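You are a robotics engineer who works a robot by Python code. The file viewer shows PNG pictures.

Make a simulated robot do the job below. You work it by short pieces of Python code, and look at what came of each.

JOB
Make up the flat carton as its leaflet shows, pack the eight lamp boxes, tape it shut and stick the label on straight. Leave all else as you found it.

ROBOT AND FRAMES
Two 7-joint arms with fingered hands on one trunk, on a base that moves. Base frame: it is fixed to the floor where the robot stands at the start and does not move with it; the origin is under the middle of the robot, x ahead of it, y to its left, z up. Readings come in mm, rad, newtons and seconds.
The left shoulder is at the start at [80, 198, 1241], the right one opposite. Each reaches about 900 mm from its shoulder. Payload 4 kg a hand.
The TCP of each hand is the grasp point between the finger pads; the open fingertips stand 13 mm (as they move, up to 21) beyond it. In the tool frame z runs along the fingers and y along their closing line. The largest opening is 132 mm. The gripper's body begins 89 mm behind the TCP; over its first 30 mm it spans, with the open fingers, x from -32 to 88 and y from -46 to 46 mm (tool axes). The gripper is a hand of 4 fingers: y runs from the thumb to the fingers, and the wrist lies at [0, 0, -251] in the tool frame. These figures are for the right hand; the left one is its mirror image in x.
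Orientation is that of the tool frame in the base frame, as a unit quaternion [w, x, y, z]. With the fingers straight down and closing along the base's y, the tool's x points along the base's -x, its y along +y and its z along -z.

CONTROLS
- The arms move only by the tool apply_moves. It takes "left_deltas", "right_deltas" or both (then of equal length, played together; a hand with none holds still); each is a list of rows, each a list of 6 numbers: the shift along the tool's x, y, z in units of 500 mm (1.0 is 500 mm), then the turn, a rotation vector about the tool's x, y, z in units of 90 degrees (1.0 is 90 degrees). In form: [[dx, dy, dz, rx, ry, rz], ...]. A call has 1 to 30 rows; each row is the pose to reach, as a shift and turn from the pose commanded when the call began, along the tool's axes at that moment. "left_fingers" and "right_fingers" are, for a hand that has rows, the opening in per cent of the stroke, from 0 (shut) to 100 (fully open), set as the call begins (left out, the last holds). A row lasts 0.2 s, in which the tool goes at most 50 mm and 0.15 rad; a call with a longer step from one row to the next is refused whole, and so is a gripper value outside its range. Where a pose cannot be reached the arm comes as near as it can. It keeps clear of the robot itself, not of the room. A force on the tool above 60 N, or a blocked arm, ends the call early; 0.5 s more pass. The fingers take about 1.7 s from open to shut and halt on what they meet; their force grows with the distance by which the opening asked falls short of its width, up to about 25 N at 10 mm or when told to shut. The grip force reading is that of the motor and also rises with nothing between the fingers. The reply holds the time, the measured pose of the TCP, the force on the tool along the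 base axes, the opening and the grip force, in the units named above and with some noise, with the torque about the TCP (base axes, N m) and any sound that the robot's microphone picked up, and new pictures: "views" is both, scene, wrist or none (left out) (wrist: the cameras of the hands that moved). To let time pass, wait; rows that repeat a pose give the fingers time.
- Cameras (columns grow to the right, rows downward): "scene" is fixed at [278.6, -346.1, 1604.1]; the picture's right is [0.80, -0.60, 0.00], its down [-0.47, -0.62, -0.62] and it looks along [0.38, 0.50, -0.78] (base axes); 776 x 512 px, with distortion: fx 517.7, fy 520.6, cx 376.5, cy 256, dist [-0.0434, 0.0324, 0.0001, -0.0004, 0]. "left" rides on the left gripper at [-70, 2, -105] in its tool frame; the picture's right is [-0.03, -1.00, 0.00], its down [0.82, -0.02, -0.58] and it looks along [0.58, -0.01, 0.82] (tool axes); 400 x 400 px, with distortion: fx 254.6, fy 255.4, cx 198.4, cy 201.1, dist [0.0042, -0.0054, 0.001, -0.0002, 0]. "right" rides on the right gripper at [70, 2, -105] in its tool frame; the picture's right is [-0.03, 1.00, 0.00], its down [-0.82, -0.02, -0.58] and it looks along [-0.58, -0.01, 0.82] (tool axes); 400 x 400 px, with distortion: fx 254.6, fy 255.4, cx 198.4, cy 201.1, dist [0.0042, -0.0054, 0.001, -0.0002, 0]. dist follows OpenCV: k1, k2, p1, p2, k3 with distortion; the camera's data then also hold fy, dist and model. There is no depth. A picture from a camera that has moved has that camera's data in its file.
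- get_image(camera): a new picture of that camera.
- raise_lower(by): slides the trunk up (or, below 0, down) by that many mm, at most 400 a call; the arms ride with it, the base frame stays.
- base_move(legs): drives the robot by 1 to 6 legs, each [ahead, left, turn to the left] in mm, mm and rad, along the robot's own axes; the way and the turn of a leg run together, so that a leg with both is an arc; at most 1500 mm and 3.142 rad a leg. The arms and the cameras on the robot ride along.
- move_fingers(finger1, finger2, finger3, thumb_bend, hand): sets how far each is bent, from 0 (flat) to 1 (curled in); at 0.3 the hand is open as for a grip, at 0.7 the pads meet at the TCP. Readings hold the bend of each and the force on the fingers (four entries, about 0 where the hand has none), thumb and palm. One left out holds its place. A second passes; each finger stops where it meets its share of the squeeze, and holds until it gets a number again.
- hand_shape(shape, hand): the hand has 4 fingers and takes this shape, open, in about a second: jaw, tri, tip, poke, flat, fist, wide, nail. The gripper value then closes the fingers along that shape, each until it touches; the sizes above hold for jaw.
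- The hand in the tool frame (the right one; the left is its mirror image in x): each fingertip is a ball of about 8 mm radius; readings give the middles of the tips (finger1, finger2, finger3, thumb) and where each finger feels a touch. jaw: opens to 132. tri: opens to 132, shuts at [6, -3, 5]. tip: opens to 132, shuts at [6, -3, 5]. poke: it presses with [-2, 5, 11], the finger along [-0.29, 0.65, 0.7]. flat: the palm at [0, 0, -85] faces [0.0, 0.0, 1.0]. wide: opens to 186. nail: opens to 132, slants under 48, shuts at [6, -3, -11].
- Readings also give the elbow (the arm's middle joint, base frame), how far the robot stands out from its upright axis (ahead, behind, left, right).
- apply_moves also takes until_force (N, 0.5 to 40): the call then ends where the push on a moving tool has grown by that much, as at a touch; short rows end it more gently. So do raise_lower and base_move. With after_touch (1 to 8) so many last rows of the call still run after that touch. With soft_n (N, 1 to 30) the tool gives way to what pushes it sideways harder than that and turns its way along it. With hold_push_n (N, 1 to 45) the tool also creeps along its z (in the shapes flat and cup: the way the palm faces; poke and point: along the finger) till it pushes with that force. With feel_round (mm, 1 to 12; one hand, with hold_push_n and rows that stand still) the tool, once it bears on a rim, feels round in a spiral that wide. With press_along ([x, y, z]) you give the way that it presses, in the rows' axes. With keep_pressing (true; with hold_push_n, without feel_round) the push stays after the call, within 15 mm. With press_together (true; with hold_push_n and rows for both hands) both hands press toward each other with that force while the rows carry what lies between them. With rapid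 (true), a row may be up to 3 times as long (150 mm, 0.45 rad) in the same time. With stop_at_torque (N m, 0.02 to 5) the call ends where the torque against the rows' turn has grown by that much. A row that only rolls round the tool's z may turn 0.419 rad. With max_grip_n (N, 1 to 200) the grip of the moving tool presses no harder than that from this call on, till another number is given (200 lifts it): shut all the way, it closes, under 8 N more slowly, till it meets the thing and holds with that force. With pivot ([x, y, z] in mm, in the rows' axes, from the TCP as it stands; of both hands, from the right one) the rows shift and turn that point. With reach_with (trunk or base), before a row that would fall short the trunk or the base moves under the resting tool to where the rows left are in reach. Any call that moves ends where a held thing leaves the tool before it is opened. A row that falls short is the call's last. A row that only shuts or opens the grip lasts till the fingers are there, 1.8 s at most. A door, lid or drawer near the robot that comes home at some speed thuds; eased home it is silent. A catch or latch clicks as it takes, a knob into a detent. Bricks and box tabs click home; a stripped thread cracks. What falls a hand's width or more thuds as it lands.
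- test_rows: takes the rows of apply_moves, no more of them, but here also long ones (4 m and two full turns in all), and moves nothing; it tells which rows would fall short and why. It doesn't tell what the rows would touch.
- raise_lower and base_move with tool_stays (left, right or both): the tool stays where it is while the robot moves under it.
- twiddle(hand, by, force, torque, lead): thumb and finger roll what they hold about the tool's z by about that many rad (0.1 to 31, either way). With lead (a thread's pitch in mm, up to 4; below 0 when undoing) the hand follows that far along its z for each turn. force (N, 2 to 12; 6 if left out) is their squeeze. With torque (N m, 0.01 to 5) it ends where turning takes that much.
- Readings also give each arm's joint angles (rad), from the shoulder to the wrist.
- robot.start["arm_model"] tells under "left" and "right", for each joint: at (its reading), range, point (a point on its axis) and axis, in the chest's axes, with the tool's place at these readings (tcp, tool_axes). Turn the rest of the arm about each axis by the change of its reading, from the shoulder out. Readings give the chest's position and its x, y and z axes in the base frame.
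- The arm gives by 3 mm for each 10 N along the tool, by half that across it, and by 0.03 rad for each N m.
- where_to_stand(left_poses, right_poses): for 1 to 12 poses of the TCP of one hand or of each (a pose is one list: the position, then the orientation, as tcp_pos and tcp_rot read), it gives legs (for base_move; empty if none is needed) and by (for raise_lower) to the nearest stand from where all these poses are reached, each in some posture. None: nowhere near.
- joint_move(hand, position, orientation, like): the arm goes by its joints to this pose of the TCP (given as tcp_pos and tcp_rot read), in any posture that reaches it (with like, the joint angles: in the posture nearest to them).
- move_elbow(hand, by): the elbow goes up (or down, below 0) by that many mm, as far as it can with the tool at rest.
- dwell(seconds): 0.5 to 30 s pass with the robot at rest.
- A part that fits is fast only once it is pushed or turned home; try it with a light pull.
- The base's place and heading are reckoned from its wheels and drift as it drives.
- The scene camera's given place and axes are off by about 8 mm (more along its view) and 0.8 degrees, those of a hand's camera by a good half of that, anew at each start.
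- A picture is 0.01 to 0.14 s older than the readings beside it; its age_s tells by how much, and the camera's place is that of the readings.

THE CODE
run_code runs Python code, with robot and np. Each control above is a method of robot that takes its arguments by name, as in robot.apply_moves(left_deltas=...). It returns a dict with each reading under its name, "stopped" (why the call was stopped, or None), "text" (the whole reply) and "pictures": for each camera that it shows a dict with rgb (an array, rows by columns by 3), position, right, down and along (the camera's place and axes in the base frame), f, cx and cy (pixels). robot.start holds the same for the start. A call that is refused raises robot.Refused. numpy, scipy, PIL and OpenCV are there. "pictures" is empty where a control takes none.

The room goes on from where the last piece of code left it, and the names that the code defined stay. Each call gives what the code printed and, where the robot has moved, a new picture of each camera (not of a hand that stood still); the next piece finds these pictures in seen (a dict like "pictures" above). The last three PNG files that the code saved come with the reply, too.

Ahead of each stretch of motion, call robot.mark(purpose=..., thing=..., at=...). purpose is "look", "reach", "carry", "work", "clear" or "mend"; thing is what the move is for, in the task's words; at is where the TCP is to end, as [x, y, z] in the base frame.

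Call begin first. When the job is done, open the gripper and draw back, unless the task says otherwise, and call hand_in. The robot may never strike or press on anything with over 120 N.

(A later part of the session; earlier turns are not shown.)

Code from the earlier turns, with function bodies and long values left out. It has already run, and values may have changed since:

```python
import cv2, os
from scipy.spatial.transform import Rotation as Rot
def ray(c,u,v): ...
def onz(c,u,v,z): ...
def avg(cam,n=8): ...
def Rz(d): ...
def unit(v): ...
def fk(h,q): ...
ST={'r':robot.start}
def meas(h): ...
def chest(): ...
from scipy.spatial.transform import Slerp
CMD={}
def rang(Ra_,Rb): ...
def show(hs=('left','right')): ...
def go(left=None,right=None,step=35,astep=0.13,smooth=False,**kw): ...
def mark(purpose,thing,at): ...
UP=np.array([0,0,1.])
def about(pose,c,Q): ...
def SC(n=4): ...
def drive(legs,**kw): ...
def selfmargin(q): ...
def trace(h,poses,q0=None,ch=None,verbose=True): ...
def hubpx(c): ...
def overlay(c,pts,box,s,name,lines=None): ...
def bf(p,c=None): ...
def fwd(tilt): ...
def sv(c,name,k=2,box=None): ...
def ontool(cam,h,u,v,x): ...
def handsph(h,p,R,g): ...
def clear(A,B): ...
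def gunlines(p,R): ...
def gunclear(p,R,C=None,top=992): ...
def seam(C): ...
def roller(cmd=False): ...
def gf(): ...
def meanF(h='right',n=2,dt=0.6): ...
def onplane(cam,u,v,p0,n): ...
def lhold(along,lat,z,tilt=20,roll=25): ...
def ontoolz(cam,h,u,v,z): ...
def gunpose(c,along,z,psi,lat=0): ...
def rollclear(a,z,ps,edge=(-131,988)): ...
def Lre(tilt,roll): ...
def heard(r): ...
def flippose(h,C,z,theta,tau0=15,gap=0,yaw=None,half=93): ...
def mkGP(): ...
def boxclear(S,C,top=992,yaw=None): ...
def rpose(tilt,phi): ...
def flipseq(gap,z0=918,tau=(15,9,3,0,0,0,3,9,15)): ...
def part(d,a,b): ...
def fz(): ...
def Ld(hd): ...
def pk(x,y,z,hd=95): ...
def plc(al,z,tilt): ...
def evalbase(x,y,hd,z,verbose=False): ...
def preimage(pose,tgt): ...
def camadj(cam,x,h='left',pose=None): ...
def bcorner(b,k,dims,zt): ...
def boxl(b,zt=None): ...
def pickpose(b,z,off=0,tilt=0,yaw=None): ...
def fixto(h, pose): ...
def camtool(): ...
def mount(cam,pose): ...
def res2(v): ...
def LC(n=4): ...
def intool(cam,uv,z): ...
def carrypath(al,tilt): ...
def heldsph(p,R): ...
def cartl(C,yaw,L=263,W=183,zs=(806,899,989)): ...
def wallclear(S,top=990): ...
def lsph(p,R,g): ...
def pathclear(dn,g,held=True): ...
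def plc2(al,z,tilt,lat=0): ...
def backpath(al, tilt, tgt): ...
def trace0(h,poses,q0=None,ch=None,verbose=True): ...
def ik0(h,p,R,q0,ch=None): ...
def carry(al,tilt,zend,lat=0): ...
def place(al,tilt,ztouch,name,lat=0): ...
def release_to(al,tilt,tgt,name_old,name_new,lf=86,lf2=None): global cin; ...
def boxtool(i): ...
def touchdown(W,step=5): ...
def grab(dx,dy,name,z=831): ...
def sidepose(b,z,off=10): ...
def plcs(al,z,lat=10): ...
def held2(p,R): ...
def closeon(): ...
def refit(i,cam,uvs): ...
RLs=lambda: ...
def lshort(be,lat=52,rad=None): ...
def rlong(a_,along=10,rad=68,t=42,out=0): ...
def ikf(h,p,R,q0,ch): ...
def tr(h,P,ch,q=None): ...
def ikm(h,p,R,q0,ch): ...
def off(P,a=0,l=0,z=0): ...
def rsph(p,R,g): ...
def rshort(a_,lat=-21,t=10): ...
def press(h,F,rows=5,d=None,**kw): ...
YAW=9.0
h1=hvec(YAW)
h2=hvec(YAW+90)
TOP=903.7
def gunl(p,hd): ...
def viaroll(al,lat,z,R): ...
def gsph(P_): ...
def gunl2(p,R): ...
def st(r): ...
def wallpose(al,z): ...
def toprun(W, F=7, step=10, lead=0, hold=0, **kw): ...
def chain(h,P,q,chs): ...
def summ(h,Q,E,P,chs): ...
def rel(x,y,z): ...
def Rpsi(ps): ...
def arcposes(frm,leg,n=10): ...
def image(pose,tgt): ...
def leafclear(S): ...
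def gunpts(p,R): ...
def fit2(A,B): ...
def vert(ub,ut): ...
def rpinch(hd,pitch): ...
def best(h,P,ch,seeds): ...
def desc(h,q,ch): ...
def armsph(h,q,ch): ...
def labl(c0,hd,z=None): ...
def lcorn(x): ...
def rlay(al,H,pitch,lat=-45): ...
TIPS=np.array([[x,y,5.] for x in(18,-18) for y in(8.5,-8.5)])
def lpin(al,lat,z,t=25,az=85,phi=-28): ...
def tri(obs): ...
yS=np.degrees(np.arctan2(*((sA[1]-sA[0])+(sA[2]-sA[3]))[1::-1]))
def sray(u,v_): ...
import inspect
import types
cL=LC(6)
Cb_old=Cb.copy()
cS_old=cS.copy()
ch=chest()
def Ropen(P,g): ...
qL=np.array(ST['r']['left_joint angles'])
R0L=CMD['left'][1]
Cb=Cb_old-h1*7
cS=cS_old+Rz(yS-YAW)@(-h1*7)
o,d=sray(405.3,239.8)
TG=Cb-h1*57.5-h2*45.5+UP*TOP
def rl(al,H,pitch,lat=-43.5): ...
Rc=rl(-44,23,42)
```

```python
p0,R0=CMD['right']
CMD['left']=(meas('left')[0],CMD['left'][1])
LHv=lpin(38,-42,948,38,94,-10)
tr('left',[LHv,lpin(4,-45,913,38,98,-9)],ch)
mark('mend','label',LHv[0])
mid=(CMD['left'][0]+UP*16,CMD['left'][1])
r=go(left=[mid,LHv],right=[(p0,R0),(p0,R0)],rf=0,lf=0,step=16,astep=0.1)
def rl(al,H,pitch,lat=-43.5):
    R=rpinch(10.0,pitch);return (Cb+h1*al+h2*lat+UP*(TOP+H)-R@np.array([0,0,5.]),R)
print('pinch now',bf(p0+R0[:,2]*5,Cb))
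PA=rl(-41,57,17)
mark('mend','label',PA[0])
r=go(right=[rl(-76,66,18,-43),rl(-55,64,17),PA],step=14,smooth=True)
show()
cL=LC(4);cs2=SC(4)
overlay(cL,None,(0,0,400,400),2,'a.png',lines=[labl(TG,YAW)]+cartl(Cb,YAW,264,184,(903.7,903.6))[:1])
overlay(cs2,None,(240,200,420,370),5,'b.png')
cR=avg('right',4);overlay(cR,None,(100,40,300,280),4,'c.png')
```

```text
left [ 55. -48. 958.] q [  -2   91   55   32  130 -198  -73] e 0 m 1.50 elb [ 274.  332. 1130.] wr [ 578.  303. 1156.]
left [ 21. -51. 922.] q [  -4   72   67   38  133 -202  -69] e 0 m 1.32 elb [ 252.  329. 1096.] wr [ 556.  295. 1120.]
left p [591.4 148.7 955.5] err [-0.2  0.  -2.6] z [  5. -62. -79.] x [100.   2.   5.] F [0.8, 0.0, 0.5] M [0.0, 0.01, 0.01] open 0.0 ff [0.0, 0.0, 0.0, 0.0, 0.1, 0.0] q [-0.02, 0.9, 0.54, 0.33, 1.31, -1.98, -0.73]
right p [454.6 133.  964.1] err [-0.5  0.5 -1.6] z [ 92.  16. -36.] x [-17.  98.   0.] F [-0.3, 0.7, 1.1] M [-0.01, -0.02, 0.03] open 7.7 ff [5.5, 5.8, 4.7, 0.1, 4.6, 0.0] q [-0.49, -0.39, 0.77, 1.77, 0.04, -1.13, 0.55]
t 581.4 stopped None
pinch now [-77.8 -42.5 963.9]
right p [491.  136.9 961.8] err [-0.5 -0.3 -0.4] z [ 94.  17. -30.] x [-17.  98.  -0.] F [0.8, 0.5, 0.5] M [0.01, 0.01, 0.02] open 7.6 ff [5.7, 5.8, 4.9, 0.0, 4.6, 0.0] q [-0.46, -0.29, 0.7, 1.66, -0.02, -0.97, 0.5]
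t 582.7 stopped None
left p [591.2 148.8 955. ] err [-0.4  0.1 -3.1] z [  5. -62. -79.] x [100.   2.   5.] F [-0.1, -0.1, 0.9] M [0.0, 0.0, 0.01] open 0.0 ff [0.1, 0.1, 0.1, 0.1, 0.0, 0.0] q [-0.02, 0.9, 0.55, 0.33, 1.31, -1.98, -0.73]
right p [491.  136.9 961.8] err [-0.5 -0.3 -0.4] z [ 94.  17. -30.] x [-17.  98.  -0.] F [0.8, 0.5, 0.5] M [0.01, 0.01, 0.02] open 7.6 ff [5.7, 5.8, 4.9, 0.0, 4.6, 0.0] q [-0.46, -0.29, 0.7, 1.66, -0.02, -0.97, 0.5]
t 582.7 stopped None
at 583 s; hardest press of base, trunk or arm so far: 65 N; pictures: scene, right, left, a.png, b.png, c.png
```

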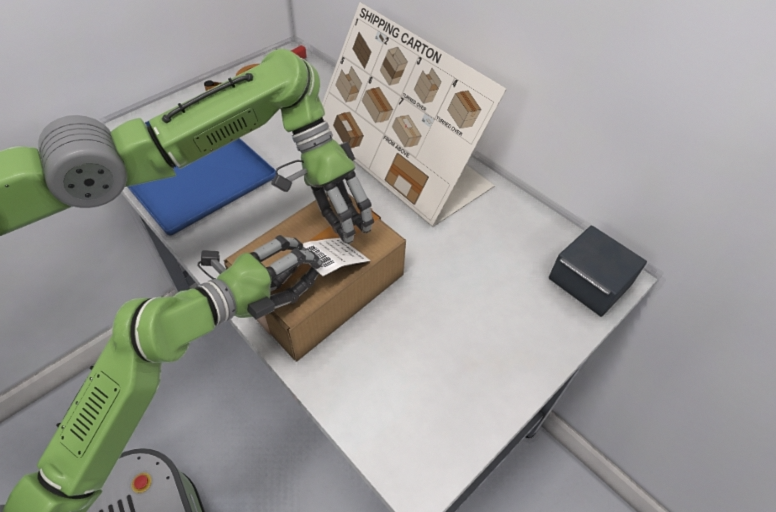

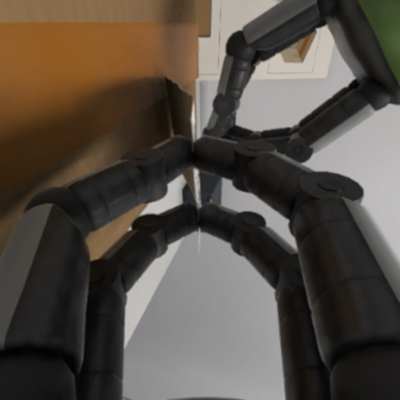

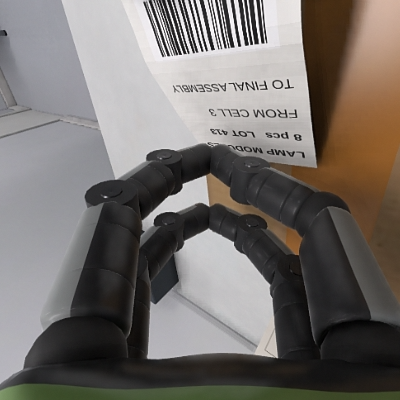

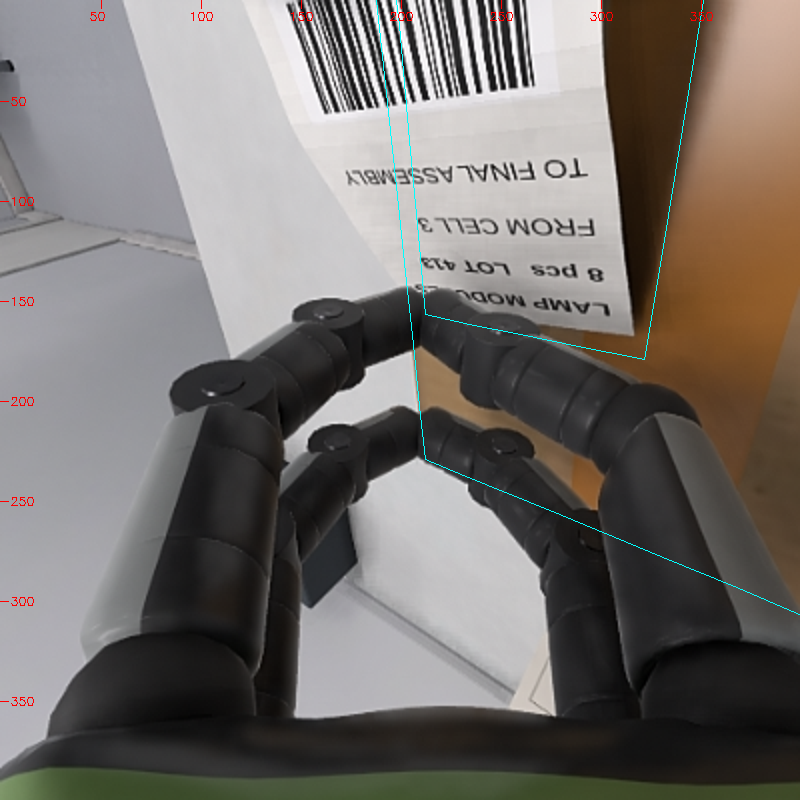

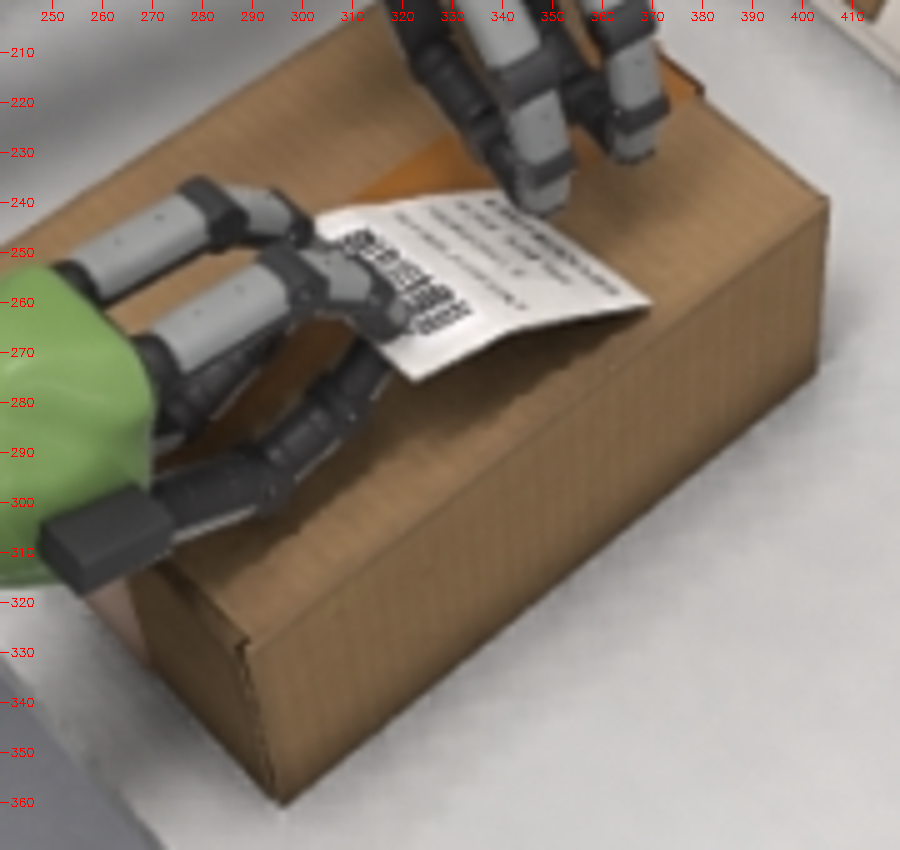

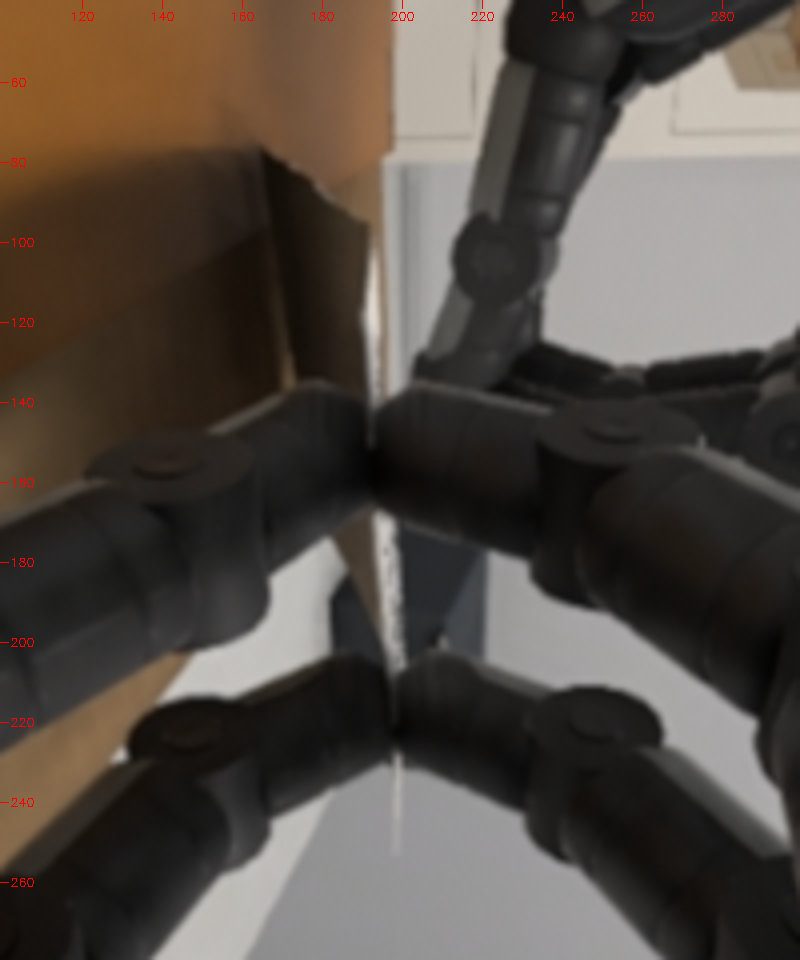

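```python
print(ST['r']['right_fingertips'],ST['r']['right_touch'])
overlay(cL,None,(130,0,350,200),4.5,'a.png')
for z in (905,908,912):
    o,d=sray(369.7,260);print(z,'scene far right',bf(o+d*(z-o[2])/d[2],Cb),'L far left',bf(onz(cL,316,166.7,z),Cb),'L edge pt',bf(onz(cL,270,162,z),Cb))
pR,RR=meas('right')
# tab plane
n=RR[:,1];c0=pR+RR@np.array([0,-3.3,5.])
for uv in [(322.3,276),(342,265.5),(303,242)]:
    o,d=sray(*uv);t=((c0-o)@n)/(d@n);P=o+d*t;print(uv,bf(P,Cb),RR.T@(P-pR))
for uv in [(302,0),(303,30),(304,62),(145,65),(122,0)]:
    o,d=ray(cL,*uv);t=((c0-o)@n)/(d@n);P=o+d*t;print(uv,bf(P,Cb),RR.T@(P-pR))
```

```text
[[17.3, 3.6, 2.4], [-17.7, 4.6, 2.7], [-18.2, -6.7, 3.6], [19.8, -8.4, 2.8]] [[17.6, -2.4, 1.7], [-18.2, -0.9, 2.9], [-18.5, -0.8, 2.8], [19.0, -2.9, 2.9]]
905 scene far right [ 52.2 -83.6 905. ] L far left [ 51.8 -10.3 905. ] L edge pt [ 54.2 -37.8 905. ]
908 scene far right [ 50.5 -85.3 908. ] L far left [ 50.3  -9.5 908. ] L edge pt [ 52.7 -36.4 908. ]
912 scene far right [ 48.4 -87.6 912. ] L far left [ 48.4  -8.4 912. ] L edge pt [ 50.6 -34.6 912. ]
(322.3, 276) [-51.7 -86.7 960.3] [-42.7  -3.3  -5.4]
(342, 265.5) [-10.2 -85.  947.5] [-41.7  -3.3  38.1]
(303, 242) [-25.7  -6.8 951.7] [36.6 -3.3 23.3]
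(302, 0) [-21.8  -8.7 950.5] [34.7 -3.3 27.4]
(303, 30) [-14.2  -8.5 948.1] [34.8 -3.3 35.3]
(304, 62) [ -5.   -8.3 945.3] [34.8 -3.3 45. ]
(145, 65) [ -7.5 -89.1 946.6] [-45.9  -3.3  40.9]
(122, 0) [-33.6 -86.1 954.7] [-42.5  -3.3  13.6]
at 583 s; hardest press of base, trunk or arm so far: 65 N; pictures: a.png
```

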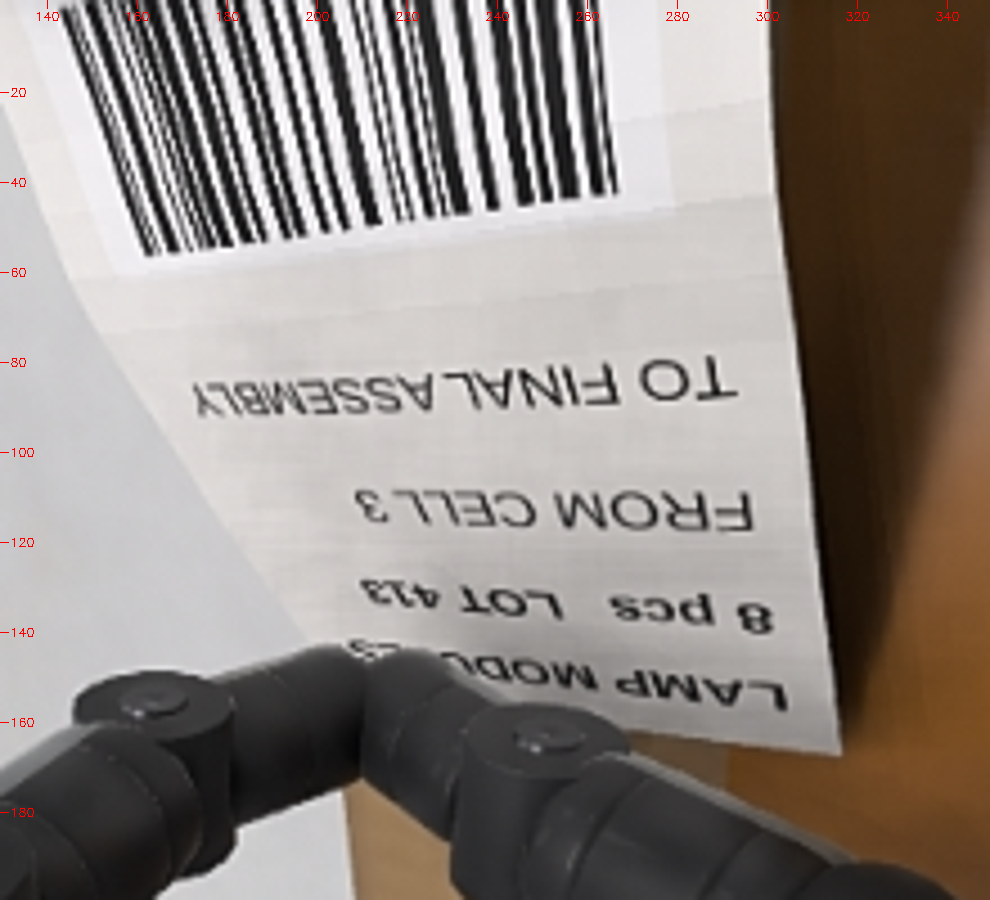

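```python
W=[rl(-36,54,17.5,-42.5),rl(-39,46,24,-42.2),rl(-40,37.5,32,-42.2),rl(-38.5,30,40,-42.2)]
print([clear(rsph(*w,8),lsph(*CMD['left'],8))[0] for w in W],[boxclear(rsph(*w,8),Cb,905) for w in W])
mark('mend','label',W[-1][0])
r=go(right=W,step=8,astep=0.07,smooth=True)
cL=LC(4);cs2=SC(4)
overlay(cL,None,(0,0,400,400),2,'a.png',lines=[labl(TG,YAW)]+cartl(Cb,YAW,264,184,(903.7,903.6))[:1])
overlay(cs2,None,(240,200,420,370),5,'b.png')
cR=avg('right',4);overlay(cR,None,(100,40,300,280),4,'c.png')
```

```text
[np.float64(47.0), np.float64(49.4), np.float64(49.4), np.float64(45.8)] [19, 18, 17, 12]
right p [494.2 137.7 935.8] err [-0.5 -1.4 -1.1] z [ 75.  13. -64.] x [-17.  99.  -0.] F [0.5, -0.6, 0.1] M [0.04, 0.01, 0.0] open 6.6 ff [6.2, 5.7, 5.6, 0.1, 5.6, 0.0] q [-0.44, -0.13, 0.87, 1.45, 0.32, -1.59, 0.63]
t 584.6 stopped None
at 585 s; hardest press of base, trunk or arm so far: 65 N; pictures: scene, right, a.png, b.png, c.png
```

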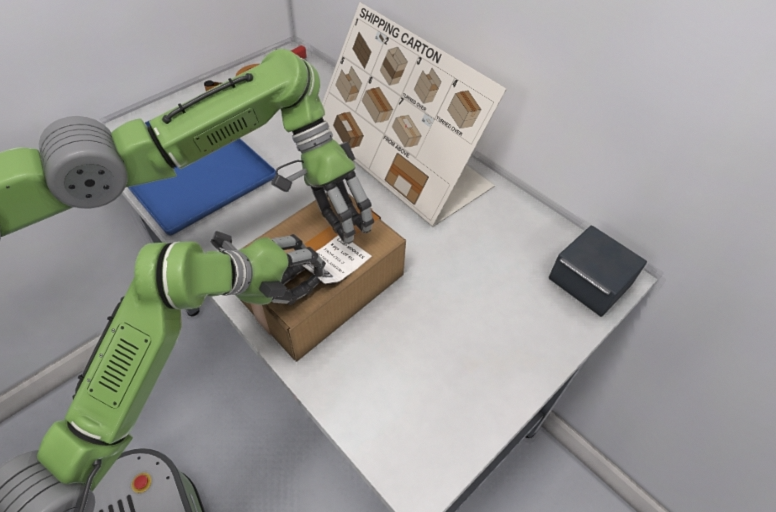

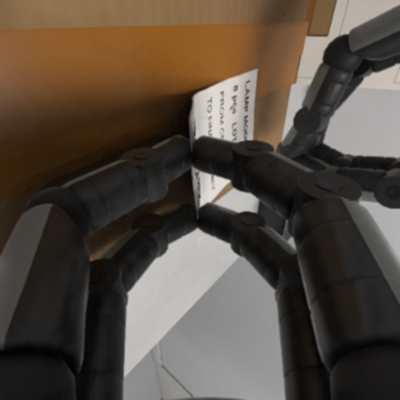

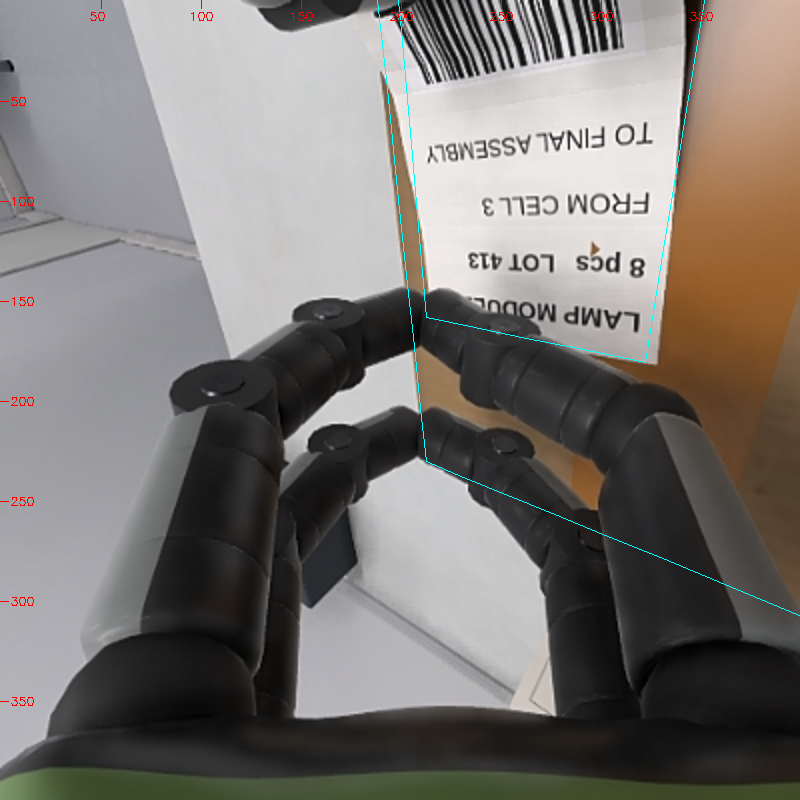

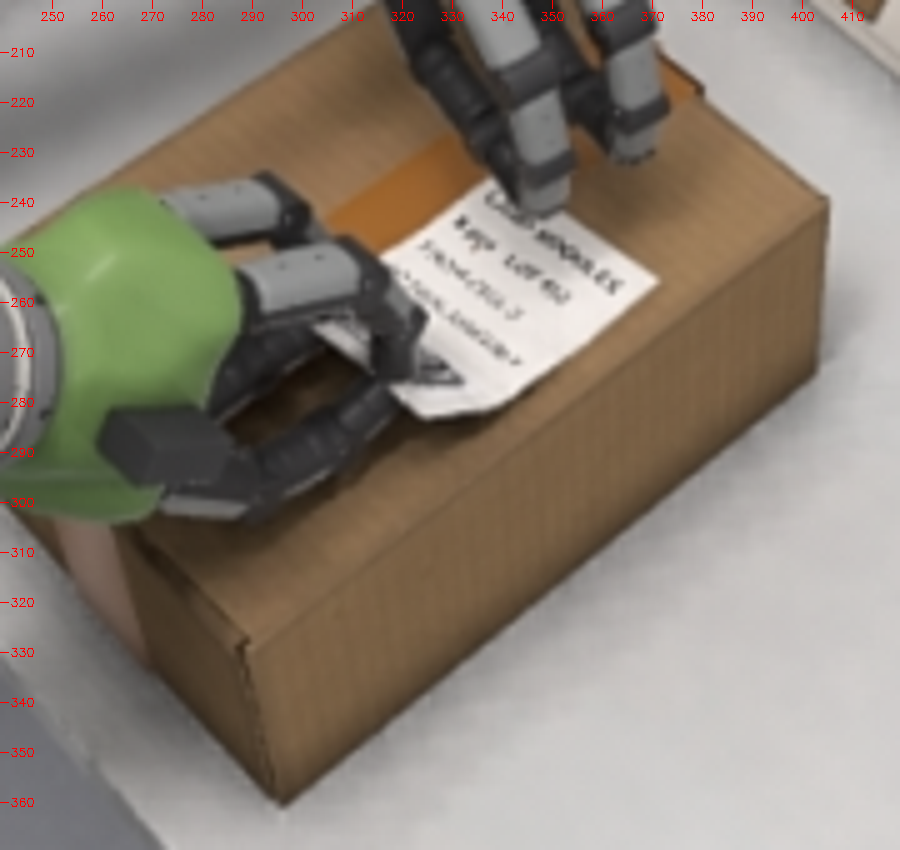

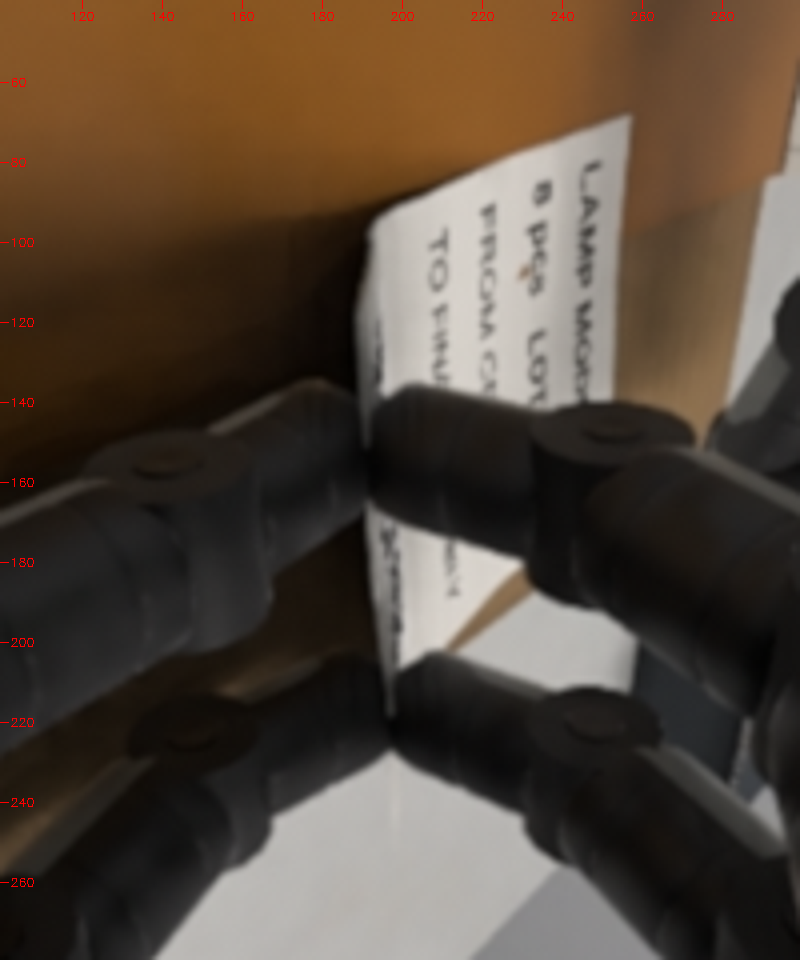

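```python
def edgepts(c,p0,p1,n=12,w=5,sign=None):
    g=cv2.GaussianBlur(c['rgb'].astype(np.float32),(0,0),0.6);p0=np.array(p0,float);p1=np.array(p1,float);d=unit(np.r_[p1-p0,0])[:2];nn=np.array([-d[1],d[0]]);out=[]
    from scipy.ndimage import map_coordinates
    s=np.arange(-w,w+.01,0.25)
    for t in np.linspace(0,1,n):
        P=p0+(p1-p0)*t+s[:,None]*nn
        v=np.stack([np.mean([map_coordinates(g[:,:,k],[P[:,1]+e*d[1],P[:,0]+e*d[0]],order=1) for e in(-1,0,1)],0) for k in range(3)],1)
        gr=np.linalg.norm(np.gradient(v,axis=0),axis=1);gr=np.convolve(gr,np.ones(5)/5,'same');k=gr[3:-3].argmax()+3
        a=gr[max(k-4,0):k+5];out.append(p0+(p1-p0)*t+nn*(a@s[max(k-4,0):k+5])/a.sum())
    return np.array(out)
def line3(c,p0,p1,z=905,f=None,**k):
    E=edgepts(c,p0,p1,**k)
    if f is None: Q=np.array([bf(onz(c,u,v,z),Cb) for u,v in E])
    else:
        Q=[]
        for u,v in E:
            o,d=sray(u,v);Q.append(bf(o+d*(z-o[2])/d[2],Cb))
        Q=np.array(Q)
    m=Q[:,:2].mean(0);u,s,vt=np.linalg.svd(Q[:,:2]-m);a=np.degrees(np.arctan2(vt[0,1],vt[0,0]));a=(a+45)%90-45
    return 'mid %s ends %s %s ang %.1f rms %.2f'%(np.round(m,1),np.round(Q[0,:2],1),np.round(Q[-1,:2],1),a,s[1]/np.sqrt(len(Q)))
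print('L left edge',line3(cL,(328,176),(333,125)))
print('L far edge',line3(cL,(275,171.5),(322,180.5)))
print('L right edge',line3(cL,(210,110),(213,140)))
print('L carton edge',line3(cL,(192,50),(203,135),w=3))
print('S label right',line3(cs2,(369,257.5),(355,268),f=1,w=2.5))
print('S label far',line3(cs2,(356,244),(369,254),f=1,w=2.5))
print('S carton right',line3(cs2,(400,244),(295,325),f=1,w=2.5,n=30))
print('R left edge',line3(cR,(232,76),(255,69),w=3),'R far',line3(cR,(256.5,73),(252,135),w=3))
```

```text
L left edge mid [40.6 -4.1] ends [55.1 -3.3] [27.  -4.9] ang 3.2 rms 0.05
L far edge mid [ 59.2 -19.9] ends [ 57.7 -34.3] [59.  -6.3] ang -1.8 rms 0.57
L right edge mid [ 34.  -82.1] ends [ 24.  -82.9] [ 44.5 -81.5] ang 3.2 rms 0.15
L carton edge mid [ 14.  -92.6] ends [-11.6 -92.7] [ 42.3 -92.3] ang 0.5 rms 0.10
S label right mid [ 38.4 -80.1] ends [ 55.  -79.3] [ 21.9 -80.9] ang 3.1 rms 0.10
S label far mid [ 59.6 -57.5] ends [ 58.5 -41.6] [ 60.9 -73.2] ang 3.8 rms 0.12
S carton right mid [ -7.2 -95. ] ends [115.  -95.1] [-120.5  -95.9] ang 0.1 rms 0.31
R left edge mid [44.3 -1.3] ends [30.3 -2. ] [59.1 -0.4] ang 3.4 rms 0.06 R far mid [ 64.1 -26.4] ends [62.5 -3.5] [ 67.1 -51.7] ang 5.6 rms 0.45
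at 585 s; hardest press of base, trunk or arm so far: 65 N; pictures: none, as the robot has not moved
```

```python
p0,R0=CMD['right'];pin0=p0+R0@np.array([0,-3.3,5.])
R1=Rz(-1.15)@R0@Rot.from_rotvec([0,0,np.radians(2.7)]).as_matrix()
print('Rz deg?',np.round(Rz(90),2).tolist())
pin1=pin0-UP*3-h1*0.8
PR=(pin1-R1@np.array([0,-3.3,5.]),R1)
PLh=lpin(8,-45,932,38,98,-9)
print(clear(rsph(*PR,8),lsph(*PLh,8)),boxclear(rsph(*PR,8),Cb,905))
mark('mend','label',PR[0])
r=go(left=[PLh],right=[PR],step=10,astep=0.03)
cL=LC(4);cs2=SC(4)
overlay(cL,None,(0,0,400,400),2,'a.png',lines=[labl(TG,YAW)]+cartl(Cb,YAW,264,184,(903.7,903.6))[:1])
overlay(cs2,None,(240,200,420,370),5,'b.png')
cR=avg('right',4);overlay(cR,None,(100,40,300,280),4,'c.png')
```

```text
Rz deg? [[0.0, -1.0, 0.0], [1.0, 0.0, 0.0], [0.0, 0.0, 1.0]]
(np.float64(19.3), (np.int64(30), np.int64(30))) 8
left p [562.  141.4 937.8] err [-0.8  0.6 -3.5] z [  1. -62. -79.] x [100.   1.   1.] F [-0.1, -0.1, 0.5] M [0.02, -0.02, -0.02] open 0.0 ff [0.0, 0.0, 0.0, 0.0, 0.0, 0.1] q [-0.04, 0.74, 0.7, 0.35, 1.35, -2.05, -0.66]
right p [495.3 138.9 931.9] err [ 1.4  0.1 -2. ] z [ 76.  12. -64.] x [-13.  99.   4.] F [0.1, -1.9, -0.2] M [0.0, -0.02, 0.06] open 6.7 ff [5.9, 6.3, 5.2, 0.1, 6.9, 0.1] q [-0.45, -0.13, 0.87, 1.45, 0.3, -1.57, 0.69]
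t 586.0 stopped None
at 586 s; hardest press of base, trunk or arm so far: 65 N; pictures: scene, right, left, a.png, b.png, c.png
```

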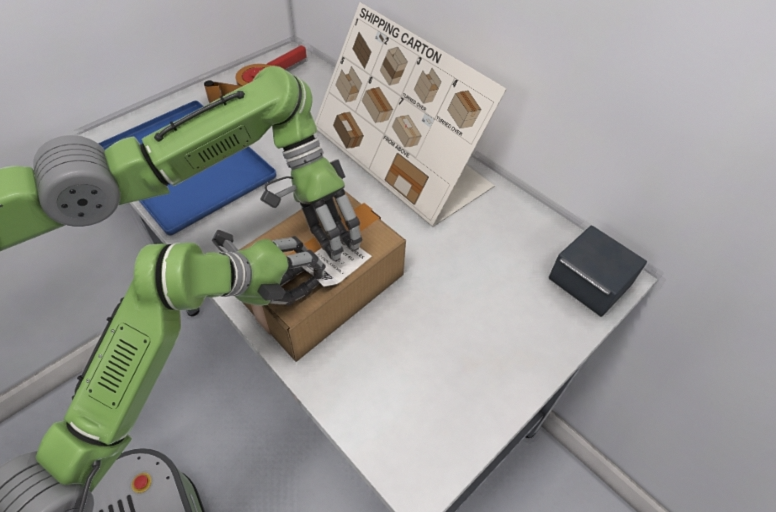

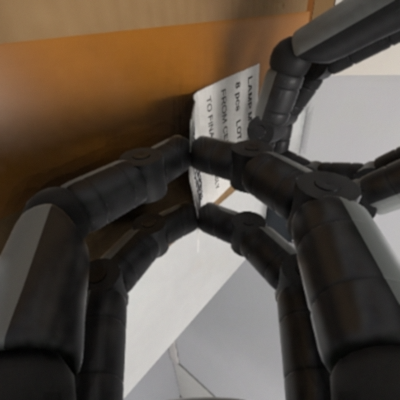

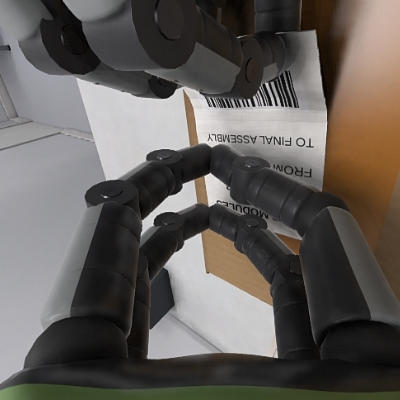

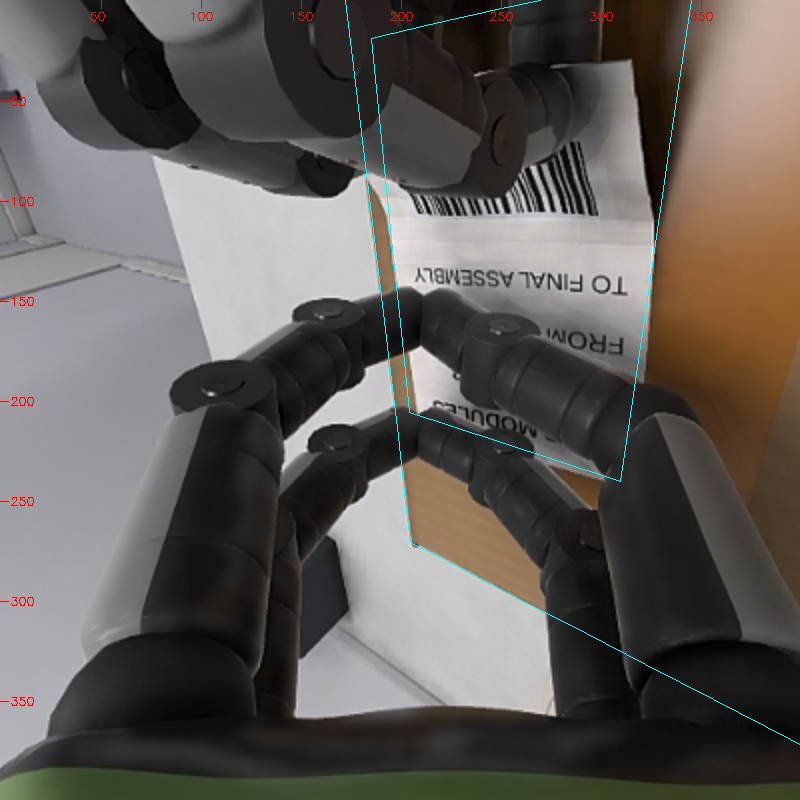

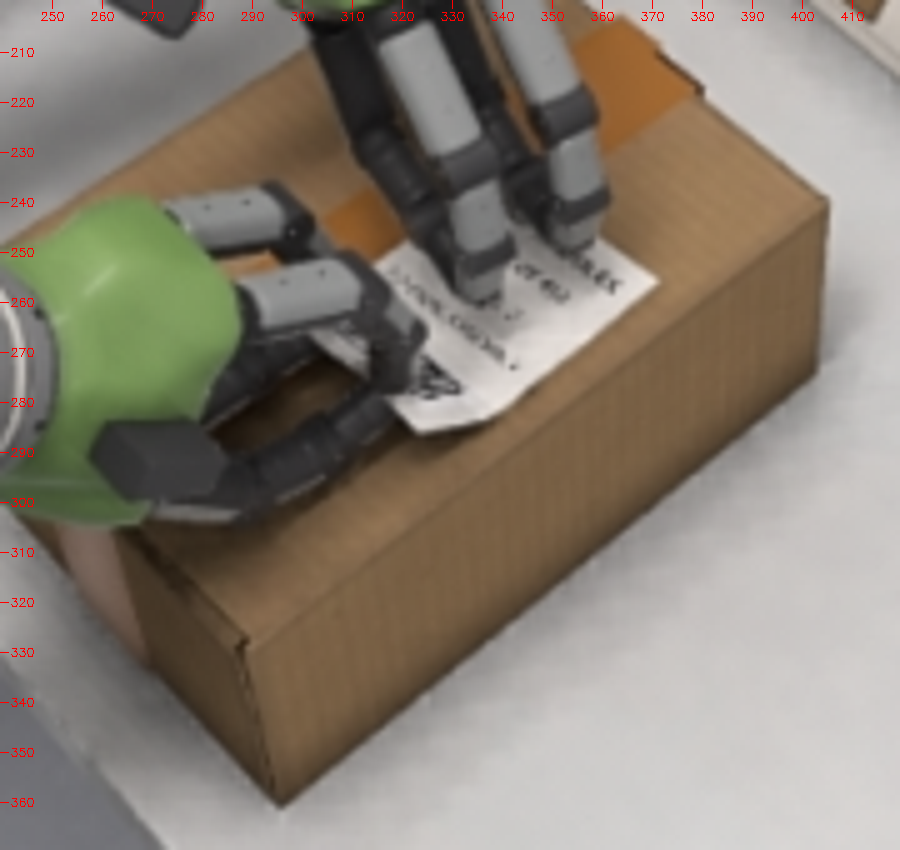

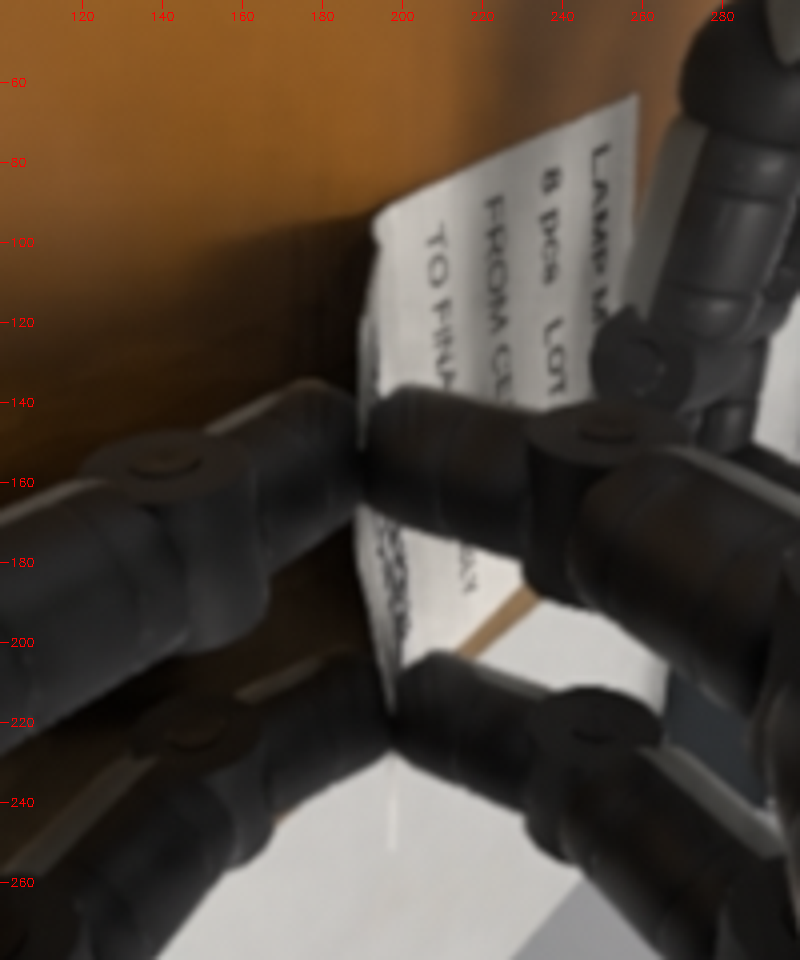

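```python
cL=LC(8);cs2=SC(8);cR=avg('right',8)
print('L left edge',line3(cL,(326,125),(322.5,185),w=3))
print('L right edge',line3(cL,(195,115),(199,142),w=3),line3(cL,(204,180),(206.5,200),w=3))
print('L carton edge',line3(cL,(184,100),(190,145),w=3),line3(cL,(201,235),(205,268),w=3))
print('S label right',line3(cs2,(369,257.5),(347,274.5),f=1,w=2.5))
print('S label far',line3(cs2,(361,247.5),(369,254),f=1,w=2.5))
print('S carton right',line3(cs2,(400,244),(295,325),f=1,w=2.5,n=30))
print('S tape right',line3(cs2,(379,219),(363,230.5),f=1,w=2.5))
print('R left edge',line3(cR,(205,87),(257,63.5),w=3),'R far',line3(cR,(258.5,66),(257.5,100),w=2))
print('R tape left',line3(cR,(10,42),(280,13),w=4,n=30))
overlay(cR,None,(0,0,400,400),2.2,'c.png');overlay(cL,None,(160,0,360,280),3.5,'a.png')
```

```text
L left edge mid [ 7.  -5.2] ends [-7.3 -6.3] [22.3 -4.2] ang 4.1 rms 0.06
L right edge mid [  0.7 -83.8] ends [ -7.8 -84.2] [  9.4 -83.2] ang 2.8 rms 0.13 mid [ 44.3 -80.4] ends [ 36.4 -80.8] [ 52.4 -79.9] ang 3.6 rms 0.09
L carton edge mid [ -2.5 -91.3] ends [-16.6 -91.4] [ 12.4 -91.1] ang 0.5 rms 0.08 mid [107.2 -90.4] ends [ 89.  -90.4] [126.3 -90.3] ang 0.0 rms 0.09
S label right mid [ 28.9 -80.3] ends [ 55.  -79.4] [  3.3 -80.7] ang 1.9 rms 0.21
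S label far mid [ 59.9 -63.4] ends [ 59.4 -53.4] [ 60.5 -73.3] ang 3.1 rms 0.09
S carton right mid [ -7.1 -94.8] ends [115.  -95.1] [-120.5  -95.6] ang 0.1 rms 0.22
S tape right mid [110.6 -24.8] ends [130.  -27.8] [ 90.7 -24.5] ang -1.8 rms 0.83
R left edge mid [26.2 -1.9] ends [-1.1 -3.7] [57.1  0.1] ang 3.6 rms 0.12 R far mid [ 60.5 -13.2] ends [59.9 -1.9] [ 61.3 -25.2] ang 2.5 rms 0.23
R tape left mid [-25.8  26.2] ends [-89.4  25.8] [86.3 26.9] ang 0.3 rms 0.14
at 586 s; hardest press of base, trunk or arm so far: 65 N; pictures: c.png, a.png
```

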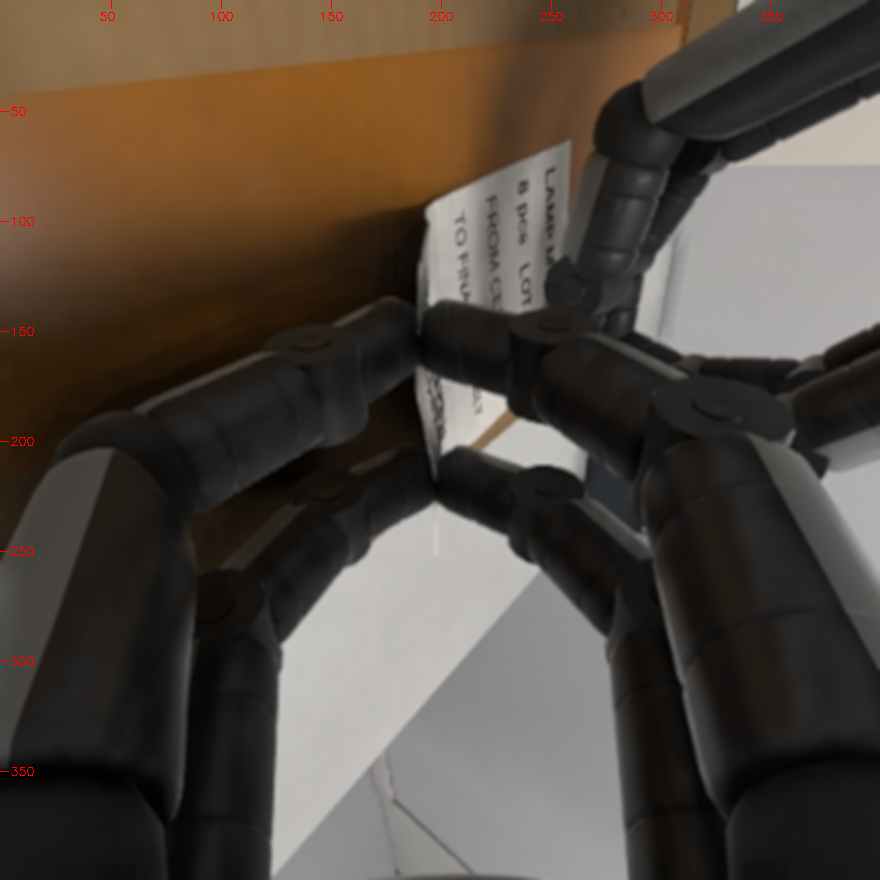

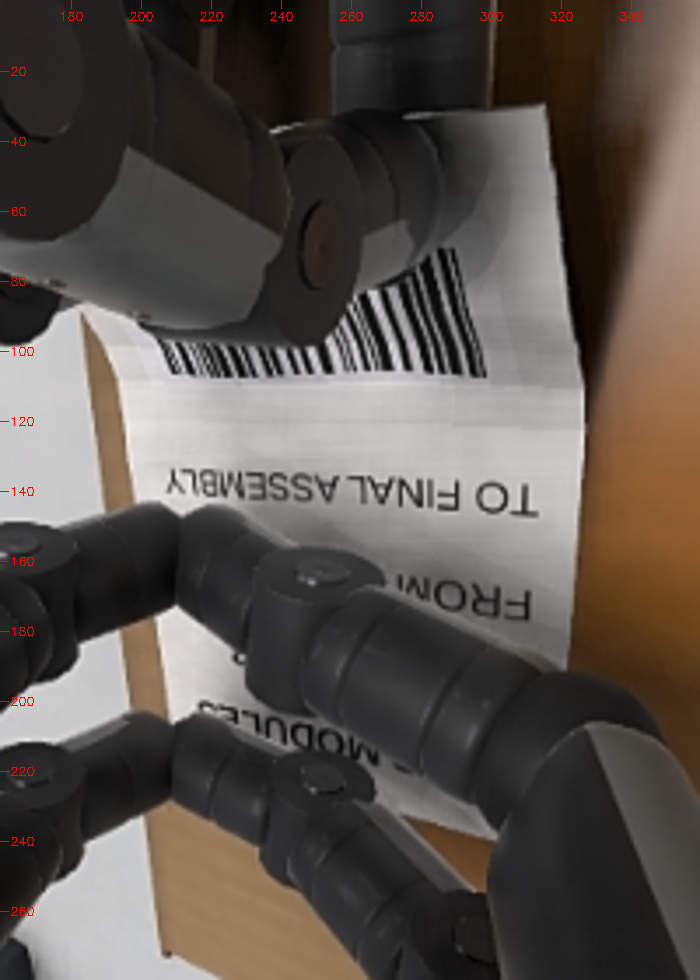

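```python
Rcor=CMD['right'][1].copy()          # squared-up attitude at pitch 40
def rl2(al,H,pitch,lat=-42.2,dy=0.,Rb=None):
    R=Rz(dy)@Rot.from_rotvec(h2*np.radians(pitch-40)).as_matrix()@(Rcor if Rb is None else Rb)
    return (Cb+h1*al+h2*lat+UP*(TOP+H)-R@np.array([0,0,5.]),R)
print('now',bf(CMD['right'][0]+Rcor[:,2]*5,Cb))
LH1=lpin(26,14,916.5,38,98,-9)
PE=[rl2(-35,40,42),rl2(-27,58,44),rl2(-18,76,44),rl2(-11,90,42),rl2(-10,99,38)]
print([clear(rsph(*w,8),lsph(*LH1,8))[0] for w in PE],boxclear(lsph(*LH1,8),Cb,905))
tr('right',PE,chest());tr('left',[LH1],chest())
mark('mend','carton',LH1[0])
r=go(left=[lpin(20,-5,931,38,98,-9),lpin(26,14,924,38,98,-9),LH1],step=18,smooth=True,quiet=True)
r=press('left',10,5,keep_pressing=True)
mark('mend','label',PE[-1][0])
r=go(right=PE[:2],step=6,smooth=True,until_force=9);print(heard(r) if 'heard' in r['text'] else '')
cs2=SC(4);overlay(cs2,None,(240,200,420,370),5,'b.png')
cL=LC(4);overlay(cL,None,(0,0,400,400),2,'a.png')
```

```text
now [-39.3 -42.4 930.7]
[np.float64(37.5), np.float64(31.5), np.float64(26.3), np.float64(23.8), np.float64(27.0)] 1
right [-39. -42. 947.] q [ -44   -8   90  140   34 -167   72] e 0 m 1.01 elb [ 66.  16. 960.] wr [ 314.  111. 1115.]
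right [-31. -42. 965.] q [ -44   -1   94  133   40 -176   75] e 0 m 1.07 elb [ 85.  22. 975.] wr [ 328.  113. 1140.]
right [-22. -42. 983.] q [ -43    4   95  129   42 -180   76] e 0 m 1.12 elb [ 98.  26. 986.] wr [ 336.  115. 1158.]
right [-15. -42. 997.] q [ -43    6   95  130   40 -178   75] e 0 m 1.14 elb [102.  27. 988.] wr [ 337.  115. 1165.]
right [ -14.  -42. 1006.] q [ -44    2   94  135   35 -170   72] e 0 m 1.11 elb [ 94.  25. 981.] wr [ 327.  113. 1161.]
left [ 43.   8. 926.] q [   7   79   63   33  138 -209  -75] e 0 m 1.39 elb [ 262.  359. 1107.] wr [ 569.  357. 1124.]
left p [570.6 203.7 919.7] err [0. 0. 0.] z [  2. -62. -79.] x [100.   1.   2.] F [-1.7, -0.4, 10.0] M [0.18, -0.09, 0.05] open 0.0 ff [0.0, 0.0, 7.5, 0.0, 0.1, 0.0] q [0.07, 0.77, 0.62, 0.34, 1.37, -2.07, -0.77]
right p [494.  138.3 931.9] err [ 0.1 -0.5 -2. ] z [ 76.  12. -64.] x [-13.  99.   4.] F [1.5, -1.9, 0.6] M [-0.03, 0.01, 0.12] open 6.7 ff [5.9, 6.2, 5.3, 0.0, 7.0, 0.0] q [-0.44, -0.13, 0.87, 1.45, 0.29, -1.57, 0.69]
t 588.4 stopped None
right p [507.3 140.6 965.5] err [ 1.  -0.4  0.3] z [ 71.  11. -69.] x [-13.  99.   3.] F [0.7, -0.6, -0.1] M [-0.01, 0.02, 0.01] open 6.8 ff [6.2, 5.7, 5.6, 0.1, 6.7, 0.1] q [-0.43, -0.02, 0.94, 1.33, 0.39, -1.75, 0.74]
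t 590.7 stopped None
at 591 s; hardest press of base, trunk or arm so far: 65 N; pictures: scene, right, left, b.png, a.png
```

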